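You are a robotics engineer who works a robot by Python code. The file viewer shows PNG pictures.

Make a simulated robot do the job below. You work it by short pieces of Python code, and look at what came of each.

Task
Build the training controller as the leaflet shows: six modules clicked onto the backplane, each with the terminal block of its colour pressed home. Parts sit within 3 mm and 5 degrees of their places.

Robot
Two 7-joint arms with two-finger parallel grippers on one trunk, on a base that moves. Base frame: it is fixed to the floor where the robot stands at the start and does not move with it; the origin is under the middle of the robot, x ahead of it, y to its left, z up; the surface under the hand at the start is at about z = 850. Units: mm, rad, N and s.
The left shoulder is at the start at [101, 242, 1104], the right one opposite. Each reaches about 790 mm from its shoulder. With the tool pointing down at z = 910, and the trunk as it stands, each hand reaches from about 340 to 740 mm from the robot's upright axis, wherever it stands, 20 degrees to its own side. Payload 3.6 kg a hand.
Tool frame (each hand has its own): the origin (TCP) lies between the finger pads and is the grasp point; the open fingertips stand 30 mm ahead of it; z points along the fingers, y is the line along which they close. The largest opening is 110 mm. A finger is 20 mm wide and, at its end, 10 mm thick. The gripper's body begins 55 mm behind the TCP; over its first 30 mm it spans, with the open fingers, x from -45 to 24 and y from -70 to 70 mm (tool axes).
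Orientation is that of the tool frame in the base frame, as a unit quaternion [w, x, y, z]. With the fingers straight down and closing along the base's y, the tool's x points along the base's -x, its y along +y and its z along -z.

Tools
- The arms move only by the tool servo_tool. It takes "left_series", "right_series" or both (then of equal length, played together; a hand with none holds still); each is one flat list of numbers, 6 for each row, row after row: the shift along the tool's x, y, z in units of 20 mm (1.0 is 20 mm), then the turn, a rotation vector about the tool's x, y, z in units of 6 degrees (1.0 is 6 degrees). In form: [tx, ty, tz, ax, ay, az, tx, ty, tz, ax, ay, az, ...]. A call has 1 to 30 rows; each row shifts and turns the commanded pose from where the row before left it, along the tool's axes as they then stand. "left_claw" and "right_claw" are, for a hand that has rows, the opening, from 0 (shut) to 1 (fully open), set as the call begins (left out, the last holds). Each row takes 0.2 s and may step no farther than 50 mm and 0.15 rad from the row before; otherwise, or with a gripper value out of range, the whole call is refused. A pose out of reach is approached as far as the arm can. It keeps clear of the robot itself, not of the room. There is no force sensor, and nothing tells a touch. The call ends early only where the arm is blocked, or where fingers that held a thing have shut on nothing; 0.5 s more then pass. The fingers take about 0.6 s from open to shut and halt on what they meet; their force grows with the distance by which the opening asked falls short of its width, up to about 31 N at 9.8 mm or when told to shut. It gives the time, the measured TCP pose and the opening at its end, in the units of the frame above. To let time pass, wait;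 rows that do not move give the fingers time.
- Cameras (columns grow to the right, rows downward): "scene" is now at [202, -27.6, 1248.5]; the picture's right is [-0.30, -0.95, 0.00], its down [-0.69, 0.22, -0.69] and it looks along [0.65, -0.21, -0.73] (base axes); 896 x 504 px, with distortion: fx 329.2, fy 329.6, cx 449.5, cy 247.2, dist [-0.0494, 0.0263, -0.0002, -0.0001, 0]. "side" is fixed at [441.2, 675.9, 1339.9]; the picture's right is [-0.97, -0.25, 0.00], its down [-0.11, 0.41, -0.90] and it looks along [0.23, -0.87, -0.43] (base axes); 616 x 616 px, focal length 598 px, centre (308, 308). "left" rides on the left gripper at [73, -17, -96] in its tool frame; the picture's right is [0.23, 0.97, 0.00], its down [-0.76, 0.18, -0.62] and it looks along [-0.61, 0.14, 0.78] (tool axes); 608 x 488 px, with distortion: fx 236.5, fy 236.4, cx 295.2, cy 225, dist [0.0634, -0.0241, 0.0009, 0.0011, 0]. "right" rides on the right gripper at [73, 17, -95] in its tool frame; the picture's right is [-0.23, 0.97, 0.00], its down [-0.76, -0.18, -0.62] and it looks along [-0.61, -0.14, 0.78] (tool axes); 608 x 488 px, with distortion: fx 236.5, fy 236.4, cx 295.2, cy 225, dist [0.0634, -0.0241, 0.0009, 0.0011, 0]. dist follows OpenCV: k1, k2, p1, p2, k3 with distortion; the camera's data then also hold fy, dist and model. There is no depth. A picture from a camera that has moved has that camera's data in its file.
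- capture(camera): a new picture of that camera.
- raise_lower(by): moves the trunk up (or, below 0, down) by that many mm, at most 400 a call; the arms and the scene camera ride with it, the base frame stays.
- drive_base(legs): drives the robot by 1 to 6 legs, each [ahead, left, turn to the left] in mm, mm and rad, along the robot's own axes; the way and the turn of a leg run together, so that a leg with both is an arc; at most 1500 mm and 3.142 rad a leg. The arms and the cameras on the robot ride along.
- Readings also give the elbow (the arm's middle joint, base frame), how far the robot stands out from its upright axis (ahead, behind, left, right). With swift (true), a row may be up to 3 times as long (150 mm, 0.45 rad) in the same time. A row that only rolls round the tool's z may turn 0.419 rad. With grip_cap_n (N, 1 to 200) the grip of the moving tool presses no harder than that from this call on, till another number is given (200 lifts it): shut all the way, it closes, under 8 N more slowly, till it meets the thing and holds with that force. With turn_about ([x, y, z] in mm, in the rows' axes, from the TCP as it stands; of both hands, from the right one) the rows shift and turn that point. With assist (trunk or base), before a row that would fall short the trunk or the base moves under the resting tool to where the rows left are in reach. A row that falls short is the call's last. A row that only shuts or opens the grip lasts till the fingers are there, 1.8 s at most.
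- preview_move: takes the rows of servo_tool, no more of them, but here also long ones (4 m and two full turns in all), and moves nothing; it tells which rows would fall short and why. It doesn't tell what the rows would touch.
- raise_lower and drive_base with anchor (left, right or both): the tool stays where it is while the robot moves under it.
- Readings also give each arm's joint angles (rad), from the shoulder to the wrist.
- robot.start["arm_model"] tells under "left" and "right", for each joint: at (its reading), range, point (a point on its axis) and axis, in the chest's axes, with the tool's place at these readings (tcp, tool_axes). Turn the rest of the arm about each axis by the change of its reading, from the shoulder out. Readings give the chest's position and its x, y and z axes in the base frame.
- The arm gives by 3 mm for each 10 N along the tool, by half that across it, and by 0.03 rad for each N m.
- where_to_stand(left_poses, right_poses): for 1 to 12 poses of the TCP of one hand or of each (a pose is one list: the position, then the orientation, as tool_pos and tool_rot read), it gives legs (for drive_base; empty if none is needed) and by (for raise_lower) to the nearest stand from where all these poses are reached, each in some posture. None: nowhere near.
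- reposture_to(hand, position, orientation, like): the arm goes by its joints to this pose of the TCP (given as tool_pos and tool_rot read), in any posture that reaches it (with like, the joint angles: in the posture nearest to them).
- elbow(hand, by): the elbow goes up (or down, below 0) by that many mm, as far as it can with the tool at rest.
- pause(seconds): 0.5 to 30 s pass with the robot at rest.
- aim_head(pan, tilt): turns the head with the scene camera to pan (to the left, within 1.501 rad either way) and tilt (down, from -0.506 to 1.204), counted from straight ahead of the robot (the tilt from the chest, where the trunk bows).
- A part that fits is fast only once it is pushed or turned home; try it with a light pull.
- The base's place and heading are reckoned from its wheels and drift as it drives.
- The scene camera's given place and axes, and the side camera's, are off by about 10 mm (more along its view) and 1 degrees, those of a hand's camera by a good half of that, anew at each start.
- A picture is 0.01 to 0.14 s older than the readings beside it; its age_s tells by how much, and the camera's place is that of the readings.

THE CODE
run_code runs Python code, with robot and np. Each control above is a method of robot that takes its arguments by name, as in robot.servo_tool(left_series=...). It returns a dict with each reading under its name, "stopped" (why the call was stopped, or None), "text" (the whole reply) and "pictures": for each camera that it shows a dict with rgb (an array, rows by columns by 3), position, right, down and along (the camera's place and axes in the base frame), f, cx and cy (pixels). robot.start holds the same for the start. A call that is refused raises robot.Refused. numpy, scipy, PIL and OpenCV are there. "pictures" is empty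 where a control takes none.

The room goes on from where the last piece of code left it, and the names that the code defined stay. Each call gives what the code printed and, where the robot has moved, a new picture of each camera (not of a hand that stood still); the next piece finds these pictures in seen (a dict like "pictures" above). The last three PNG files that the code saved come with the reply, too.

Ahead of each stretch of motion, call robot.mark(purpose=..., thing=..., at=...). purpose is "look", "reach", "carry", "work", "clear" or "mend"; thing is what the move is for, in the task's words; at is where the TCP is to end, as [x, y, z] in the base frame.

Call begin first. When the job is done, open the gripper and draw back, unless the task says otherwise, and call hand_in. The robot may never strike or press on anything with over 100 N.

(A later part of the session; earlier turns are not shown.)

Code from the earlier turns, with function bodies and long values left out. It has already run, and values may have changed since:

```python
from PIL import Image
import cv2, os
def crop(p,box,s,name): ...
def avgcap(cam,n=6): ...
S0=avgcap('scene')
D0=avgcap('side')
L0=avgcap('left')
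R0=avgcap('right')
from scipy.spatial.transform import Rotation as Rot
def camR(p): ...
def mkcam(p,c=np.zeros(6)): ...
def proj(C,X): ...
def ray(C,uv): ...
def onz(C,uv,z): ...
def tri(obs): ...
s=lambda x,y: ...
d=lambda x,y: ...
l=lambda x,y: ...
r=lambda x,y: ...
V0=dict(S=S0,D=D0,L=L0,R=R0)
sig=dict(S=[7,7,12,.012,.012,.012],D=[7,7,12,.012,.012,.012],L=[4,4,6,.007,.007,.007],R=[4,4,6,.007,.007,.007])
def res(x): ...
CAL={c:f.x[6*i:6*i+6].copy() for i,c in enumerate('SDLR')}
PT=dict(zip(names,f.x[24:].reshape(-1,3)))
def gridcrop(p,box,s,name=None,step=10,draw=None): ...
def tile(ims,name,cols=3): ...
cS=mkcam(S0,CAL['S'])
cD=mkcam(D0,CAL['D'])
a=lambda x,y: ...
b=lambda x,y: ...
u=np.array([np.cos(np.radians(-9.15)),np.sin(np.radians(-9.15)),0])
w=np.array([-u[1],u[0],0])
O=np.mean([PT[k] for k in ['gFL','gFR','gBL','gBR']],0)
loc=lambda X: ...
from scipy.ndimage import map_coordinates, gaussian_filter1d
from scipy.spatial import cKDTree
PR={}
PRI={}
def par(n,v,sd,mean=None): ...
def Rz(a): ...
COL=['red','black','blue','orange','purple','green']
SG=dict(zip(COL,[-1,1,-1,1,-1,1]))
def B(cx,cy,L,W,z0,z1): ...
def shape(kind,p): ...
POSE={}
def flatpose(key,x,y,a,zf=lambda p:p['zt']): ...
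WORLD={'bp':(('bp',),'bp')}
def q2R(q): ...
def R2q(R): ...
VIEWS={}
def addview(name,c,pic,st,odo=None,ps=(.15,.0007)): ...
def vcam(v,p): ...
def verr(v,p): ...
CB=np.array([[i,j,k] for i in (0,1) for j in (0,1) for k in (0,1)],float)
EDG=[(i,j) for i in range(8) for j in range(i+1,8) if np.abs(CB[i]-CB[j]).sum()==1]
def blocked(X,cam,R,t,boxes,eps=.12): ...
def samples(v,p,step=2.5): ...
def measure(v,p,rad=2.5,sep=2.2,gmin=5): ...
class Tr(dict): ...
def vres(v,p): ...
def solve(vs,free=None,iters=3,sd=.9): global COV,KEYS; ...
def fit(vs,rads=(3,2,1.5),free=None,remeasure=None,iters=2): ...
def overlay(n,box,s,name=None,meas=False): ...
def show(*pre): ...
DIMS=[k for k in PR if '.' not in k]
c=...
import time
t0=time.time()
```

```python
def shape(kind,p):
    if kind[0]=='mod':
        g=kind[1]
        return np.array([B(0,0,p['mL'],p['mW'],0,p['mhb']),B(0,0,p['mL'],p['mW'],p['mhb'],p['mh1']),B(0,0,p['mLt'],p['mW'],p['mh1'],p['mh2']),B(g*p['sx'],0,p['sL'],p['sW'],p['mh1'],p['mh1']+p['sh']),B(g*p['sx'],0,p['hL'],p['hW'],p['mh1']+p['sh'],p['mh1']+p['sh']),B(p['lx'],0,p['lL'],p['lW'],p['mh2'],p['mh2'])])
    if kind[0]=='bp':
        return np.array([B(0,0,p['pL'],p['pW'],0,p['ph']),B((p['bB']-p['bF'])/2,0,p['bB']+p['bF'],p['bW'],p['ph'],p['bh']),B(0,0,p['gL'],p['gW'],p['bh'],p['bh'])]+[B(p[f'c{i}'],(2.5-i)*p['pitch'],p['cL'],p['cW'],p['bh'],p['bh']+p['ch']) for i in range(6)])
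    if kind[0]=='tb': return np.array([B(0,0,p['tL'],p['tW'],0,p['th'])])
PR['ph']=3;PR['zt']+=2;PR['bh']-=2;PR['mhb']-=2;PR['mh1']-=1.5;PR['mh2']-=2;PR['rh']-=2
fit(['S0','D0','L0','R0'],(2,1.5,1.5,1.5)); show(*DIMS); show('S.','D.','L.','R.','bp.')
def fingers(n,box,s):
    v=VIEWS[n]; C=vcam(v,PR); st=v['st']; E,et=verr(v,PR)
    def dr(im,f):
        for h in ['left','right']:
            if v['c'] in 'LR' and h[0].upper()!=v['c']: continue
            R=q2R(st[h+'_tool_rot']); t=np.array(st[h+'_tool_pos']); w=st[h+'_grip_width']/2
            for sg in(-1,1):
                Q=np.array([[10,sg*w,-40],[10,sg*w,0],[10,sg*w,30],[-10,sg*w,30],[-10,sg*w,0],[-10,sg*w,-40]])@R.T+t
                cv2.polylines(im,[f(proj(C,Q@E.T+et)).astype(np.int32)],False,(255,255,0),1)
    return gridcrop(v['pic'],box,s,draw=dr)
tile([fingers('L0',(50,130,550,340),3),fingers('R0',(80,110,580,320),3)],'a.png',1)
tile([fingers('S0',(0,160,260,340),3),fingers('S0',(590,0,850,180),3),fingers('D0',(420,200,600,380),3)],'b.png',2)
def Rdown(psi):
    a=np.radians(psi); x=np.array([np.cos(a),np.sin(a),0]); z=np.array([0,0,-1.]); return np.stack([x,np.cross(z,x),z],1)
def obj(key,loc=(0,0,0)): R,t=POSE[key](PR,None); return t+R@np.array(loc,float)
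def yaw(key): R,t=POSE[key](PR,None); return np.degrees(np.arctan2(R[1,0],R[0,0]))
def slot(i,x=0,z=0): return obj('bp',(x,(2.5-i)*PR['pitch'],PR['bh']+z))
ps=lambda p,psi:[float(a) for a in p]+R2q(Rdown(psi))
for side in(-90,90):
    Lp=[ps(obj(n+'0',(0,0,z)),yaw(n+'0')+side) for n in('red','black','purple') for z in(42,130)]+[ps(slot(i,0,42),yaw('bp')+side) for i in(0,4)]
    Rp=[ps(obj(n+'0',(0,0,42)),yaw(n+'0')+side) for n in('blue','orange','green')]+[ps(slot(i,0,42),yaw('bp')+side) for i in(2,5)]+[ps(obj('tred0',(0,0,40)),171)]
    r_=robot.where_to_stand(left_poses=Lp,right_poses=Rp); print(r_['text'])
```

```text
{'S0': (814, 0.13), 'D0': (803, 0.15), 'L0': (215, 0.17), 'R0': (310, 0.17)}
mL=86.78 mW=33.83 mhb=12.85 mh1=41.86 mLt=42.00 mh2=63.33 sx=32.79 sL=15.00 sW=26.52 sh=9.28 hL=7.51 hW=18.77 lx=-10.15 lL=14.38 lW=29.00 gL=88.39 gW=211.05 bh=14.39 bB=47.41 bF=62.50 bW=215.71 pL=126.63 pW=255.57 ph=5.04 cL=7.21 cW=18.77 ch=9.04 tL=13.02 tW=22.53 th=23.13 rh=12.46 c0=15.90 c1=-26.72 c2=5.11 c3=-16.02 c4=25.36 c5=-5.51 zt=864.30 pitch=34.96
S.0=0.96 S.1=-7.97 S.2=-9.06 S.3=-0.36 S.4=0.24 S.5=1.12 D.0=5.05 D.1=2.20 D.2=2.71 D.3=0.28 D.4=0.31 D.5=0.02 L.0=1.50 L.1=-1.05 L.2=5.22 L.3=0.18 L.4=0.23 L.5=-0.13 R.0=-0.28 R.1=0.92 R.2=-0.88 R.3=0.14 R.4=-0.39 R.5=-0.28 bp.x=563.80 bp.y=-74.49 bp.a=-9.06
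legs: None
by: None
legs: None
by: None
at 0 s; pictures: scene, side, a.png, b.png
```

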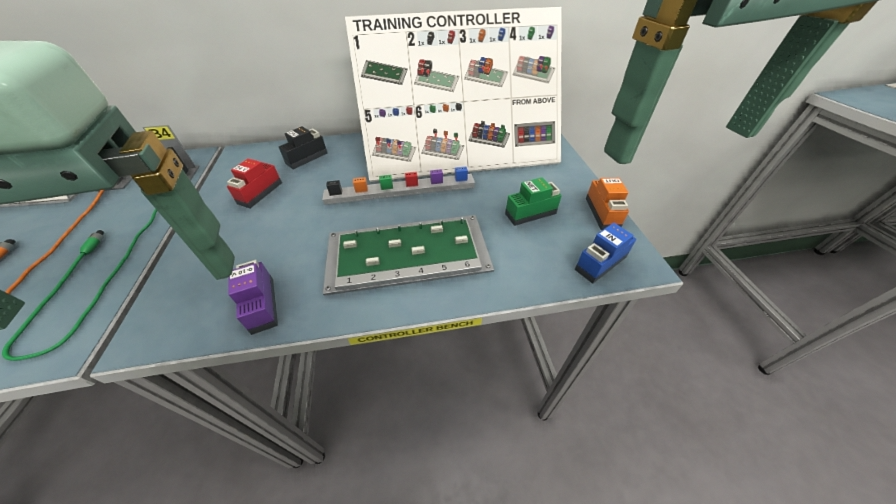

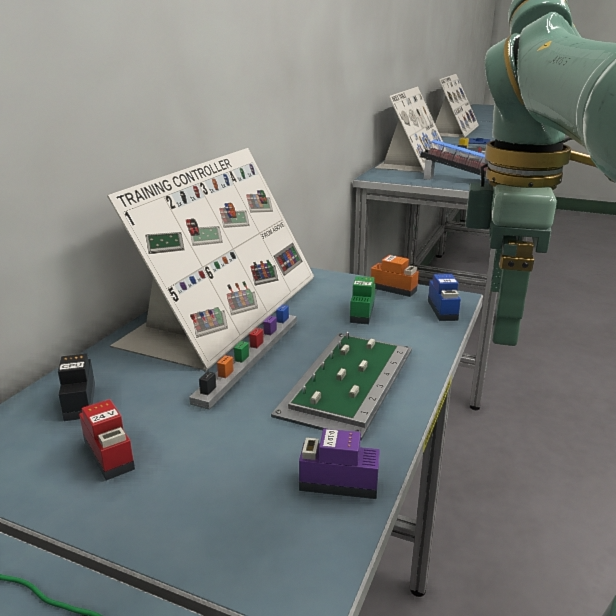

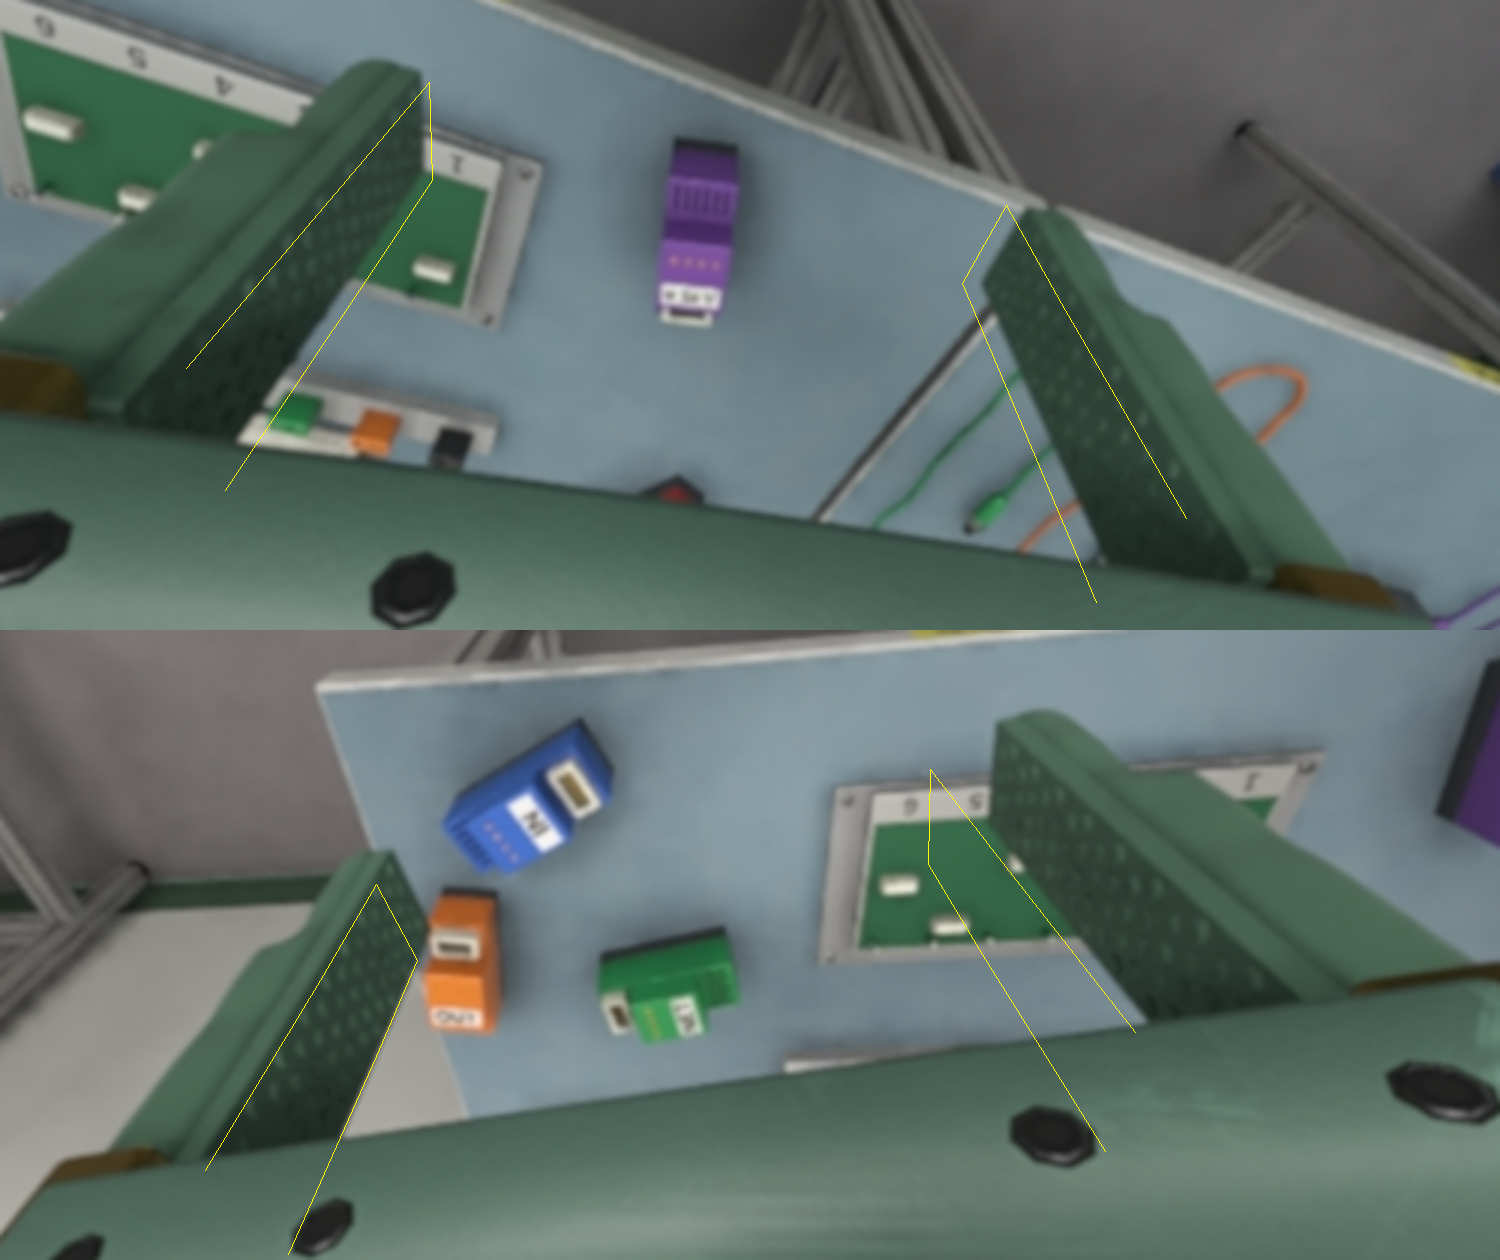

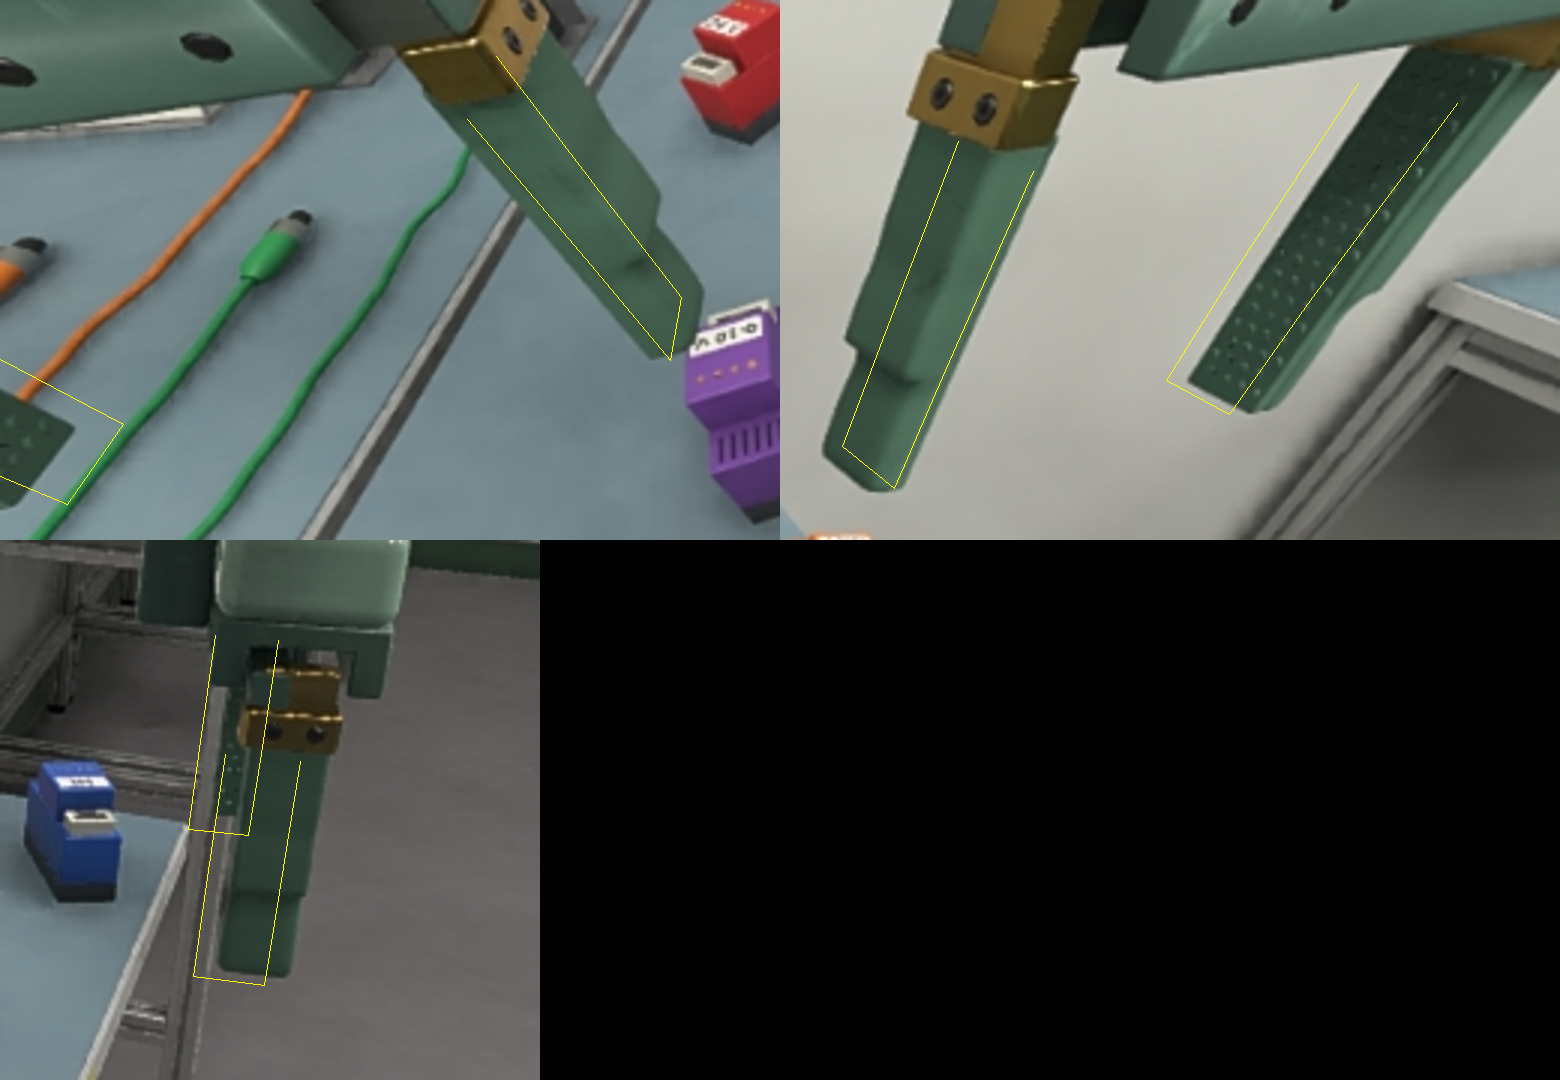

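```python
def zg(p,c,r=20,s=12,gain=1.6):
    box=(c[0]-r,c[1]-r,c[0]+r,c[1]+r); im=gridcrop(p,box,s); im=np.clip(im.astype(float)*gain,0,255).astype(np.uint8)
    for x in range(box[0],box[2]):
        if x%5==0: cv2.line(im,((x-box[0])*s,0),((x-box[0])*s,8),(255,255,0),1); cv2.putText(im,str(x),((x-box[0])*s-12,22),0,.4,(255,255,0),1)
    for y in range(box[1],box[3]):
        if y%5==0: cv2.line(im,(0,(y-box[1])*s),(8,(y-box[1])*s),(255,255,0),1); cv2.putText(im,str(y),(10,(y-box[1])*s+4),0,.4,(255,255,0),1)
    return im
tile([zg(L0,(185,170),25,10),zg(L0,(395,220),25,10),zg(R0,(210,200),25,10),zg(R0,(420,160),25,10),zg(S0,(745,125),25,10),zg(S0,(25,310),25,10),zg(S0,(620,150),25,10),zg(D0,(507,330),25,10),zg(S0,(222,265),25,10)],'a.png',3)
```

```text
at 0 s; pictures: a.png
```

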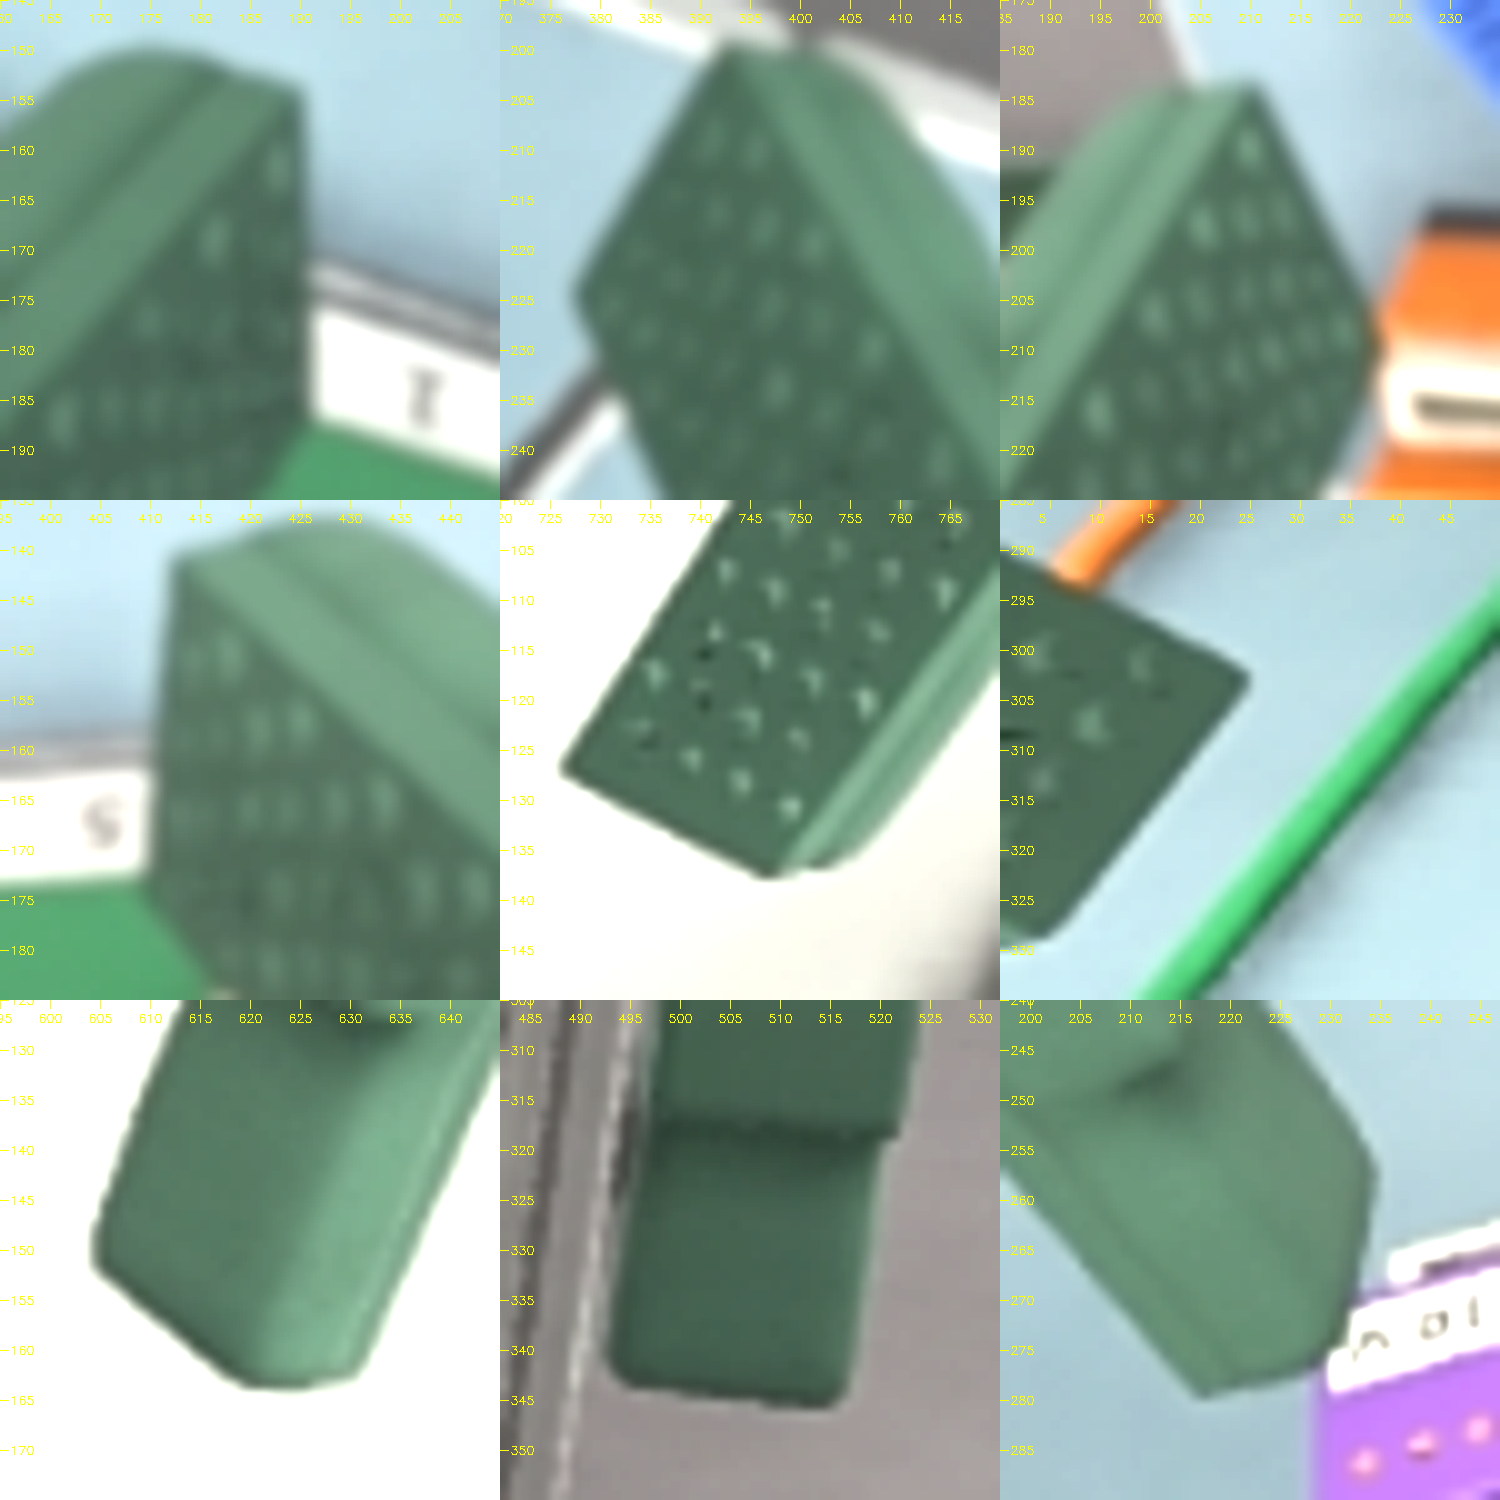

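```python
par('fx',10,1); par('fy',0,.5); par('fz',30,.6)
def toolpt(h,f):
    def fn(p,v):
        st=v['st']; E,et=verr(v,p); return E@(q2R(st[h+'_tool_rot'])@np.array(f(p,st[h+'_grip_width']/2))+st[h+'_tool_pos'])+et
    return fn
def tip(h,sx,sy,dy=0): return toolpt(h,lambda p,w:[sx*p['fx'],sy*(w+p['fy']+dy),p['fz']])
VIEWS['L0']['pts']=[(tip('left',1,-1),(190.2,153.8),.4),(tip('left',-1,-1),(191.3,187.0),.5),(tip('left',1,1),(392.2,199.3),.4),(tip('left',-1,1),(377,224.5),.4)]
VIEWS['R0']['pts']=[(tip('right',1,-1),(210.5,182.8),.4),(tip('right',-1,-1),(223.5,208.5),.5),(tip('right',1,1),(412,141),.4),(tip('right',-1,1),(409.2,174.8),.5)]
VIEWS['S0']['pts']=[(tip('right',-1,-1),(725.6,127),.8),(tip('right',1,-1),(747,138.2),.8),(tip('left',-1,1),(25.5,302.7),.8),(tip('left',1,1),(4.6,328.8),.8),(tip('right',1,1),(630.8,162.8),.8),(tip('left',1,-1),(217,280.2),.8)]
VIEWS['D0']['pts']=[(tip('left',0,1,7),(504,345),1.)]
def occs(st):
    occ=[]
    for h in ['left','right']:
        R=q2R(st[h+'_tool_rot']); t=np.array(st[h+'_tool_pos']); w=st[h+'_grip_width']/2
        occ.append((R,t,np.array([[[-12.5,w-1,-60],[12.5,w+14,32]],[[-12.5,-w-14,-60],[12.5,-w+1,32]],[[-15,w-1,-60],[15,w+24,8]],[[-15,-w-24,-60],[15,-w+1,8]],[[-18,w-3,-60],[18,w+30,-40]],[[-18,-w-30,-60],[18,-w+3,-40]],[[-50,-60,-250],[25,60,-53]]])))
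    return occ
for v in VIEWS.values(): v['occ']=occs(v['st'])
solve(['S0','D0','L0','R0'],None,6)
fit(['S0','D0','L0','R0'],(2,1.5,1.5,1.5)); show(*DIMS,'fx','fy','fz'); show('S.','D.','L.','R.','bp.')
for n in VIEWS: print(n,vres(VIEWS[n],PR)[len(VIEWS[n]['S']['w']):])
for n in COL: show(n+'0.','t'+n+'0.')
print({k:round(COV[k],2) for k in ['zt','bp.x','bp.y','L.0','L.1','L.2']})
AM=robot.start['arm_model']
def fk(h,q,st,full=False):
    m=AM[h]; R=np.eye(3); t=np.zeros(3); Pn=[];Ax=[]
    for i in range(7):
        a=np.array(m['axis'][i]); a=a/np.linalg.norm(a); p=np.array(m['point'][i]); Pn.append(R@p+t); Ax.append(R@a)
        Q=cv2.Rodrigues(a*(q[i]-m['at'][i]))[0]; t=R@(p-Q@p)+t; R=R@Q
    Cx=np.array(st['chest axes']).T; c=np.array(st['chest position'])
    X=Cx@(R@m['tcp']+t)+c; RR=Cx@R@np.array(m['tool_axes']).T
    return (X,RR,np.array(Pn)@Cx.T+c,np.array(Ax)@Cx.T) if full else (X,RR)
for h in['left','right']: print(fk(h,robot.start[h+'_joint angles'],robot.start,True))
```

```text
{'S0': (856, 0.16), 'D0': (802, 0.15), 'L0': (202, 0.22), 'R0': (293, 0.17)}
mL=88.13 mW=34.31 mhb=12.96 mh1=42.16 mLt=42.59 mh2=64.02 sx=33.09 sL=15.03 sW=26.42 sh=9.41 hL=7.54 hW=18.76 lx=-10.29 lL=14.43 lW=29.00 gL=89.16 gW=212.82 bh=13.46 bB=47.58 bF=63.16 bW=218.04 pL=127.53 pW=259.04 ph=5.00 cL=7.11 cW=18.70 ch=9.59 tL=13.16 tW=22.77 th=23.35 rh=12.86 c0=16.18 c1=-27.00 c2=5.11 c3=-16.10 c4=25.65 c5=-5.48 zt=855.48 pitch=35.04 fx=9.47 fy=0.43 fz=29.92
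S.0=2.95 S.1=-8.75 S.2=-3.06 S.3=-0.29 S.4=0.06 S.5=0.73 D.0=2.55 D.1=8.74 D.2=-0.19 D.3=0.39 D.4=-0.15 D.5=-0.16 L.0=-0.16 L.1=-1.12 L.2=11.23 L.3=0.15 L.4=0.39 L.5=-0.57 R.0=-7.95 R.1=7.45 R.2=8.47 R.3=0.34 R.4=0.10 R.5=-0.70 bp.x=573.67 bp.y=-77.28 bp.a=-8.54
S0 [ 0.26  0.53 -0.35  0.12 -0.24 -0.11  0.49  0.11  0.18  0.07 -0.56 -0.05]
D0 [-0.48  0.03]
L0 [-0.13  0.54  0.09 -0.57  0.15 -0.33  0.33  0.13]
R0 [-0.2  -0.21  0.28  1.59 -0.01 -0.13 -0.57 -0.47]
red0.x=825.44 red0.y=168.26 red0.a=-41.12 tred0.x=734.53 tred0.y=-126.18 tred0.a=-8.11
black0.x=927.95 black0.y=74.39 black0.a=-60.96 tblack0.x=756.28 tblack0.y=19.55 tblack0.a=-7.66
blue0.x=450.89 blue0.y=-365.65 blue0.a=-71.96 tblue0.x=720.06 tblue0.y=-223.47 tblue0.a=-9.67
orange0.x=552.57 orange0.y=-441.07 orange0.a=162.66 torange0.x=748.95 torange0.y=-28.58 torange0.a=-8.82
purple0.x=539.40 purple0.y=147.37 purple0.a=185.92 tpurple0.x=727.02 tpurple0.y=-174.99 tpurple0.a=-9.54
green0.x=593.57 green0.y=-314.89 green0.a=-87.12 tgreen0.x=741.80 tgreen0.y=-77.35 tgreen0.a=-8.73
{'zt': np.float64(1.13), 'bp.x': np.float64(1.09), 'bp.y': np.float64(0.39), 'L.0': np.float64(0.32), 'L.1': np.float64(0.51), 'L.2': np.float64(0.7)}
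(array([ 389.02,  132.34, 1113.48]), array([[-1., -0., -0.],
       [-0.,  1., -0.],
       [ 0., -0., -1.]]), array([[ 101.54,  173.  , 1103.49],
       [ 101.51,  241.  , 1103.4 ],
       [ 156.89,  297.69, 1153.26],
       [ 301.95,  407.07, 1277.88],
       [ 345.26,  323.03, 1298.05],
       [ 389.54,  132.39, 1303.45],
       [ 389.4 ,  132.38, 1248.51]]), array([[ 0.  , -1.  , -0.  ],
       [-0.67,  0.  ,  0.74],
       [-0.59, -0.61, -0.53],
       [ 0.6 ,  0.12, -0.79],
       [-0.23,  0.97, -0.03],
       [-0.79,  0.34,  0.5 ],
       [ 0.  ,  0.  ,  1.  ]]))
(array([ 364.45, -272.37, 1158.84]), array([[-1., -0., -0.],
       [-0.,  1., -0.],
       [ 0., -0., -1.]]), array([[ 101.54, -174.4 , 1103.46],
       [ 101.54, -242.4 , 1103.45],
       [ 134.06, -323.76, 1136.58],
       [ 228.76, -498.94, 1230.72],
       [ 284.19, -437.04, 1280.06],
       [ 364.52, -272.13, 1348.81],
       [ 364.48, -272.17, 1293.78]]), array([[ 0.  , -1.  , -0.  ],
       [ 0.71,  0.  , -0.7 ],
       [ 0.35, -0.87,  0.35],
       [-0.68,  0.03,  0.73],
       [ 0.41,  0.84,  0.35],
       [-0.11,  0.86, -0.5 ],
       [-0.  , -0.  , -1.  ]]))
at 0 s; pictures: none, as the robot has not moved
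```

```python
ST=robot.start
def rowsof(p0,R0,poses):
    out=[]
    for p,R in poses:
        out+=list(R0.T@(np.array(p)-p0)/20)+list(np.degrees(Rot.from_matrix(R0.T@R).as_rotvec())/6); p0=np.array(p,float); R0=R
    return [float(x) for x in out]
def psiof(R): return np.degrees(np.arctan2(R[1,0],R[0,0]))
def prev(h,wps,base=(0,0,0),psi0=180):
    Q=Rz(-np.radians(base[2])); poses=[]; p0=np.array(ST[h+'_tool_pos']); pl=p0; al=psi0
    for p,a in wps:
        p=Q@(np.array(p)-[base[0],base[1],0]); a=a-base[2]; n=int(abs(a-al)//150)+1
        for k in range(1,n+1): poses.append((pl+(p-pl)*k/n,Rdown(al+(a-al)*k/n)))
        pl,al=p,a
    r=robot.preview_move(**{h+'_series':rowsof(p0,q2R(ST[h+'_tool_rot']),poses)}); return r['text']
def pp(n,a0,a1):
    i=COL.index(n); return [(obj(n+'0',(0,0,135)),a0),(obj(n+'0',(0,0,42)),a0),(obj(n+'0',(0,0,135)),a0),(slot(i,0,125),a1),(slot(i,0,36),a1),(slot(i,0,125),a1)]
for sel in [('red','black'),('red',),('black',)]:
    Lp=[ps(obj(n+'0',(0,0,z)),yaw(n+'0')-90) for n in sel for z in(42,130)]+[ps(slot(i,0,42),yaw('bp')-90) for i in(0,1)]
    print(sel,robot.where_to_stand(left_poses=Lp)['text'])
for base in [(170,-20,-25),(250,-40,-8.5),(200,-60,-20)]:
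    print(base); print(prev('left',pp('red',229,261.5)+pp('black',209,261.5),base))
    print(prev('left',pp('red',49,81.5)+pp('black',29,81.5),base))
cS=vcam(VIEWS['S0'],PR)
for uv in [(92,374),(683,282),(563,137),(225,147)]: print(onz(cS,uv,855.5))
for uv in [(318,461),(543,418)]: print(onz(cS,uv,0))
```

```text
('red', 'black') legs: [[300.0, 75.0, 0.0], [0.0, 0.0, -0.524]]
by: 100.0
('red',) legs: [[225.0, 0.0, 0.0], [0.0, 0.0, -0.262]]
by: 0.0
('black',) legs: [[300.0, 75.0, 0.0], [0.0, 0.0, -0.524]]
by: 100.0
(170, -20, -25)
left hand would fall short: row 4, 5, 6, 7, 10, 11, 12 (row 4: joint 3, 7 at its end (1 is at the shoulder); short by 89.0 mm and 0.175 rad; another posture of the arm reaches the last pose; with assist the robot looks for a place from which the rows are in reach)
every row is in reach
(250, -40, -8.5)
left hand would fall short: row 4, 6, 10 (row 4: joint 1, 7 at its end (1 is at the shoulder); short by 13.0 mm and 0.035 rad; another posture of the arm reaches the last pose; with assist the robot looks for a place from which the rows are in reach)
every row is in reach
(200, -60, -20)
left hand would fall short: row 4, 5, 6, 10, 11, 12 (row 4: joint 3, 7 at its end (1 is at the shoulder); short by 80.0 mm and 0.157 rad; another posture of the arm reaches the last pose; with assist the robot looks for a place from which the rows are in reach)
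every row is in reach
[499.27 346.52 855.5 ]
[ 377.81 -462.84  855.5 ]
[ 823.03 -525.3   855.5 ]
[1050.71  264.21  855.5 ]
[545.41 323.58   0.  ]
[ 430.04 -445.2     0.  ]
at 0 s; pictures: scene, side
```

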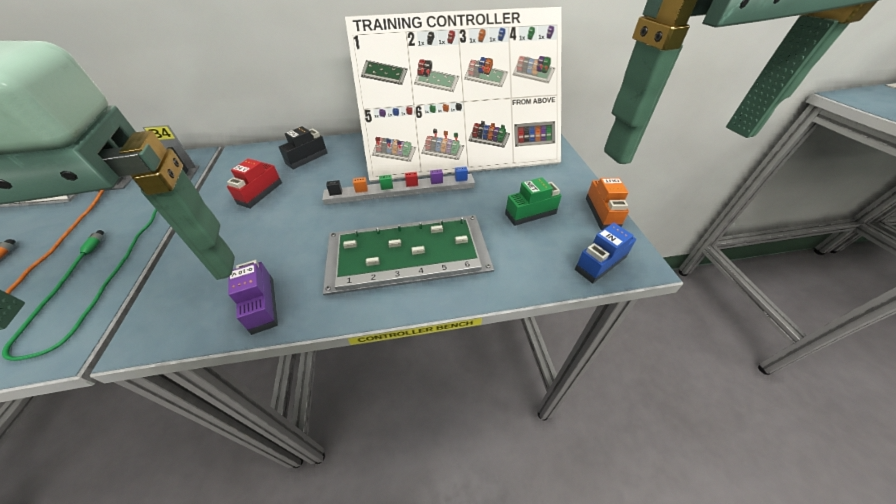

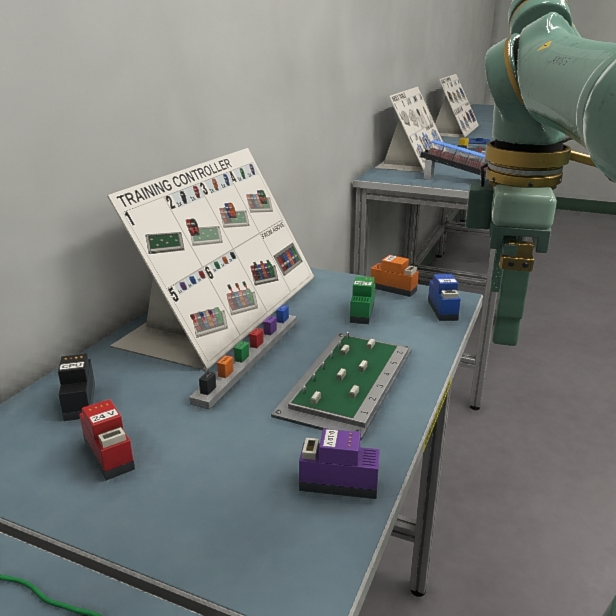

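```python
def tp(n):
    i=COL.index(n); return [(obj('t'+n+'0',(0,0,125)),171.5),(obj('t'+n+'0',(0,0,39)),171.5),(slot(i,33*SG[n],125),171.5),(slot(i,33*SG[n],82),171.5)]
print('wall',onz(cS,(672,268),0),onz(cS,(735,262),0))
t0=time.time()
for base in [(170,-20,-25),(165,-70,-22),(175,-90,-18),(190,-100,-15)]:
    print('==',base)
    print(' RB',prev('left',pp('red',49,81.5)+pp('black',29,81.5),base)[:150])
    print(' P-',prev('left',[(slot(1,0,125),81.5)]+pp('purple',-84,81.5),base)[:150])
    print(' P+',prev('left',[(slot(1,0,125),81.5)]+pp('purple',96,-98.5),base)[:150])
    print(' BOG',prev('right',pp('blue',18,81.5)+pp('orange',72.7,-98.5)+pp('green',3,81.5),base)[:150])
    print(' TL',prev('left',sum([tp(n) for n in COL],[]),base)[:150])
    print(' TR',prev('right',sum([tp(n) for n in COL],[]),base)[:150])
print(time.time()-t0)
```

```text
wall [  832.71 -1396.6      0.  ] [  759.98 -1732.33     0.  ]
== (170, -20, -25)
 RB every row is in reach
 P- left hand would fall short: row 2, 3, 4, 5, 6 (row 2: joint 4 at its end (1 is at the shoulder); short by 15.0 mm and 0.244 rad; another posture of th
 P+ left hand would fall short: row 2, 3, 4, 5 (row 2: joint 4 at its end (1 is at the shoulder); short by 103.0 mm and 0.14 rad; another posture of the a
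 BOG right hand would fall short: row 4, 5, 6, 7, 11, 12, 13, 14, 17, 18, 19 (row 4: the arm would meet the other arm; short by 122.0 mm and 0.419 rad; the
 TL every row is in reach
 TR right hand would fall short: row 1, 2, 3, 4, 5, 6, 7, 8, 9, 11, 12, 13, 14, 15, 16, 17, 19, 20, 21, 22, 23, 24 (row 1: joint 7 at its end (1 is at the
== (165, -70, -22)
 RB every row is in reach
 P- left hand would fall short: row 2, 3, 4, 5, 6 (row 2: joint 4 at its end (1 is at the shoulder); short by 18.0 mm and 0.279 rad; another posture of th
 P+ left hand would fall short: row 2, 3, 4, 5 (row 2: joint 4 at its end (1 is at the shoulder); short by 109.0 mm and 0.157 rad; another posture of the 
 BOG right hand would fall short: row 4, 5, 6, 7, 11, 12, 13, 14, 17, 18, 19 (row 4: the arm would meet the other arm; short by 146.0 mm and 0.489 rad; the
 TL left hand would fall short: row 4 (row 4: joint 4 at its end (1 is at the shoulder); short by 39.0 mm and 0.0 rad; another posture of the arm reaches 
 TR right hand would fall short: row 1, 2, 3, 4, 5, 6, 7, 8, 9, 11, 12, 13, 14, 15, 16, 17, 19, 20, 21, 22, 23, 24 (row 1: joint 2, 7 at its end (1 is at 
== (175, -90, -18)
 RB every row is in reach
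 P- left hand would fall short: row 2, 3, 4, 5, 6 (row 2: joint 4 at its end (1 is at the shoulder); short by 18.0 mm and 0.279 rad; another posture of th
 P+ left hand would fall short: row 2, 3, 4, 5 (row 2: joint 4 at its end (1 is at the shoulder); short by 108.0 mm and 0.14 rad; another posture of the a
 BOG right hand would fall short: row 4, 5, 6, 7, 11, 12, 13, 14, 17, 18, 19 (row 4: the arm would meet the other arm; short by 128.0 mm and 0.436 rad; the
 TL left hand would fall short: row 4 (row 4: joint 4 at its end (1 is at the shoulder); short by 39.0 mm and 0.0 rad; another posture of the arm reaches 
 TR right hand would fall short: row 3, 4, 5, 6, 7, 8, 9, 11, 12, 13, 14, 15, 16, 17, 19, 20, 21, 22, 23, 24 (row 3: the arm would meet the other arm; sho
== (190, -100, -15)
 RB every row is in reach
 P- left hand would fall short: row 2, 3, 4, 5, 6 (row 2: joint 4 at its end (1 is at the shoulder); short by 27.0 mm and 0.436 rad; another posture of th
 P+ left hand would fall short: row 2, 3, 4, 5 (row 2: joint 4 at its end (1 is at the shoulder); short by 117.0 mm and 0.157 rad; another posture of the 
 BOG right hand would fall short: row 1, 2, 3, 4, 5, 6, 7, 11, 12, 13, 14, 17, 18, 19 (row 1: joint 4 at its end (1 is at the shoulder); short by 8.0 mm an
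 TL left hand would fall short: row 3, 4 (row 3: joint 4 at its end (1 is at the shoulder); short by 5.0 mm and 0.0 rad; another posture of the arm reache
 TR right hand would fall short: row 3, 4, 5, 6, 7, 8, 9, 11, 12, 13, 14, 15, 16, 17, 19, 20, 21, 22, 23, 24 (row 3: the arm would meet the other arm; sho
29.686299324035645
at 0 s; pictures: scene, side
```

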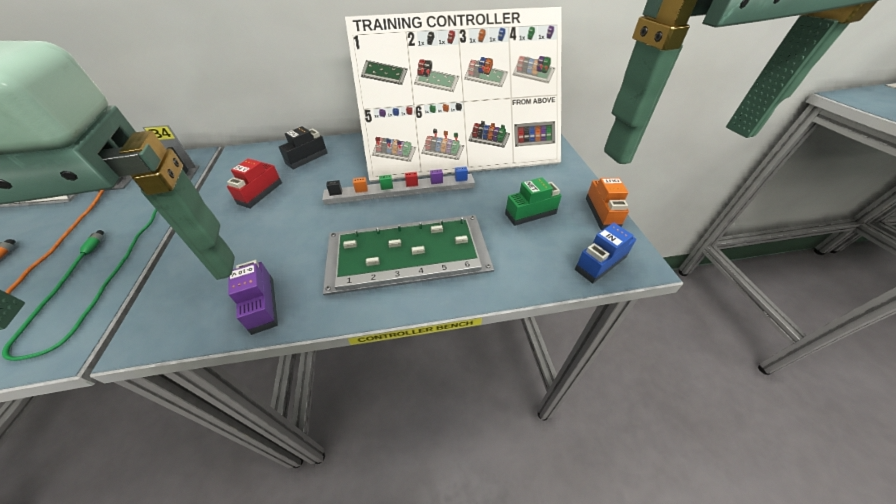

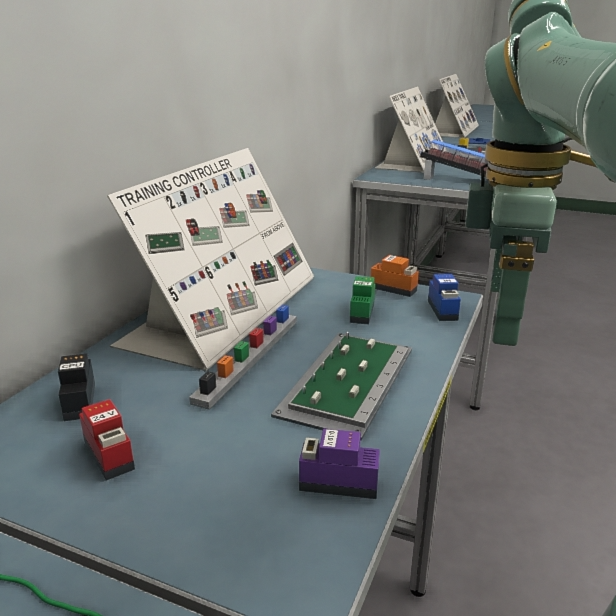

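```python
robot.mark(purpose='look',thing='backplane',at=list(robot.start['left_tool_pos']))
ST=robot.aim_head(pan=0.55,tilt=1.05); print(ST['text'])
```

```text
t: 1.6
left_tool_pos: [389.3, 132.2, 1114.5]
left_tool_rot: [-0.001, 0.0, 1.0, 0.0]
left_grip_width: 109.9
left_joint angles: [2.534, 0.651, -1.717, 2.026, 2.862, -1.953, 1.979]
left_elbow: [301.2, 407.2, 1276.7]
right_tool_pos: [364.9, -271.3, 1158.6]
right_tool_rot: [-0.001, 0.001, 1.0, 0.0]
right_grip_width: 109.9
right_joint angles: [2.595, 1.052, -1.621, 2.054, -1.883, 2.505, -3.011]
right_elbow: [228.8, -497.3, 1234.3]
trunk travel left (down, up): [-221.0, 542.0]
robot x, y, heading: [-0.6, 0.1, -0.007]
stands out: [447.0, 270.0, 472.0, 564.0]
chest position: [82.6, -0.8, 1107.7]
chest axes: [[0.9737, 0.0, -0.2277], [0.0, 1.0, 0.0001], [0.2277, -0.0001, 0.9737]]
head pan, tilt: [0.548, 1.051]
at 2 s; pictures: scene, side
```

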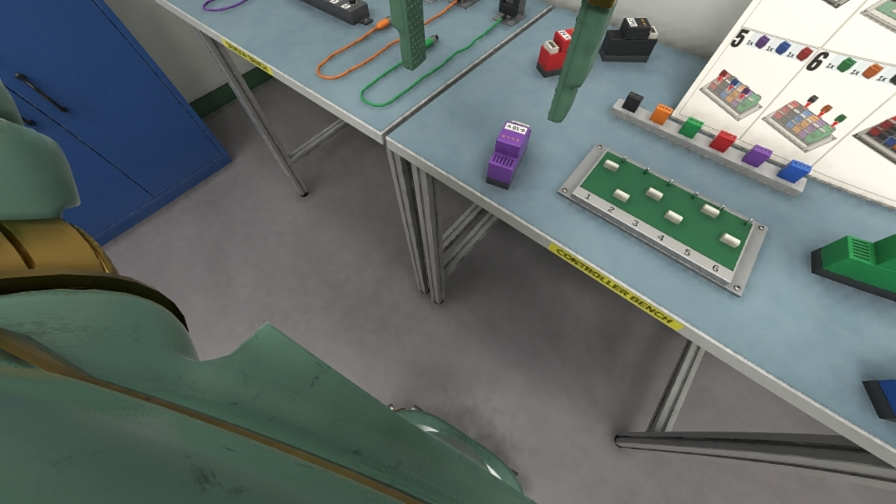

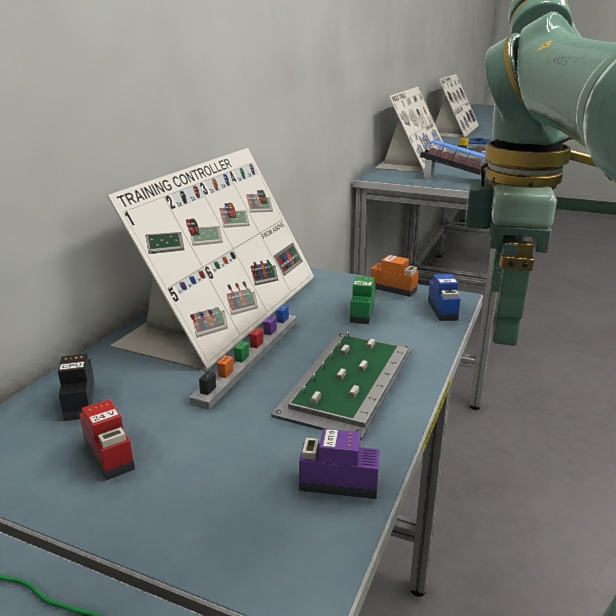

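```python
CAMN=dict(S='scene',D='side',L='left',R='right'); CNT=[0]; ODO=['o0']
def snap(c,n=3):
    global ST
    ims=[]
    for i in range(n):
        r=robot.capture(camera=CAMN[c]); p=r['pictures'][CAMN[c]]; ims.append(p['rgb'].astype(np.float32))
    if 'left_tool_pos' in r: ST=r
    q=dict(p); m=np.mean(ims,0); q['rgb']=np.clip(m+.5,0,255).astype(np.uint8)
    CNT[0]+=1; name=f'{c}{CNT[0]}'; addview(name,c,q,ST,odo=ODO[0] if c!='D' else 'o0',ps=dict(S=(.5,.003),D=(.001,1e-6)).get(c,(.2,.001)))
    VIEWS[name]['img']=m; VIEWS[name]['occ']=occs(ST); return name
n=snap('S'); print(n,list(ST.keys()))
ALL=['S0','D0','L0','R0',n]
fit([n],(5,4,3,2),free=lambda k:k.startswith(n+':')); show(n+':')
fit(ALL,(2,1.5,1.5)); show('zt','mL','pitch','S.','D.','L.','R.','bp.',n+':')
C=vcam(VIEWS[n],PR); print(C['t'])
for uv in [(268,324),(390,410),(520,490),(470,432),(420,408)]: print(uv,[onz(C,uv,z) for z in (1050,850,500,200)])
overlay(n,(470,0,896,320),3.6,'a.png'); gridcrop(VIEWS[n]['pic'],(680,10,896,190),7,'b.png');
```

```text
S1 ['stopped', 'text', 't', 'left_tool_pos', 'left_tool_rot', 'left_grip_width', 'left_joint angles', 'left_elbow', 'right_tool_pos', 'right_tool_rot', 'right_grip_width', 'right_joint angles', 'right_elbow', 'trunk travel left (down, up)', 'robot x, y, heading', 'stands out', 'chest position', 'chest axes', 'head pan, tilt', 'pictures']
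{'S1': (759, 0.22)}
S1:0=0.26 S1:1=-0.44 S1:2=-0.08 S1:3=0.00 S1:4=0.00 S1:5=-0.11
{'S0': (862, 0.15), 'D0': (808, 0.17), 'L0': (204, 0.2), 'R0': (294, 0.21), 'S1': (772, 0.13)}
mL=88.28 zt=855.22 pitch=35.67 S.0=3.31 S.1=-8.71 S.2=-3.05 S.3=-0.28 S.4=0.02 S.5=0.74 D.0=2.40 D.1=8.46 D.2=-1.05 D.3=0.37 D.4=-0.15 D.5=-0.15 L.0=-0.25 L.1=-1.15 L.2=11.18 L.3=0.15 L.4=0.42 L.5=-0.57 R.0=-7.95 R.1=7.47 R.2=8.45 R.3=0.35 R.4=0.10 R.5=-0.70 bp.x=573.14 bp.y=-77.03 bp.a=-8.56 S1:0=0.08 S1:1=-0.34 S1:2=-0.06 S1:3=0.00 S1:4=-0.02 S1:5=-0.11
[ 186.06   38.47 1236.02]
(268, 324) [array([ 178.3 ,  158.27, 1050.  ]), array([169.96, 287.08, 850.  ]), array([155.36, 512.5 , 500.  ]), array([142.84, 705.71, 200.  ])]
(390, 410) [array([ 178.29,   70.66, 1050.  ]), array([169.94, 105.28, 850.  ]), array([155.32, 165.85, 500.  ]), array([142.78, 217.78, 200.  ])]
(520, 490) [array([ 181.41,   -1.03, 1050.  ]), array([176.41, -43.49, 850.  ]), array([ 167.66, -117.8 ,  500.  ]), array([ 160.16, -181.49,  200.  ])]
(470, 432) [array([ 190.52,   30.57, 1050.  ]), array([195.3 ,  22.09, 850.  ]), array([203.68,   7.23, 500.  ]), array([210.85,  -5.5 , 200.  ])]
(420, 408) [array([ 186.99,   57.95, 1050.  ]), array([187.98,  78.91, 850.  ]), array([189.71, 115.57, 500.  ]), array([191.19, 147.  , 200.  ])]
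at 2 s; pictures: a.png, b.png
```

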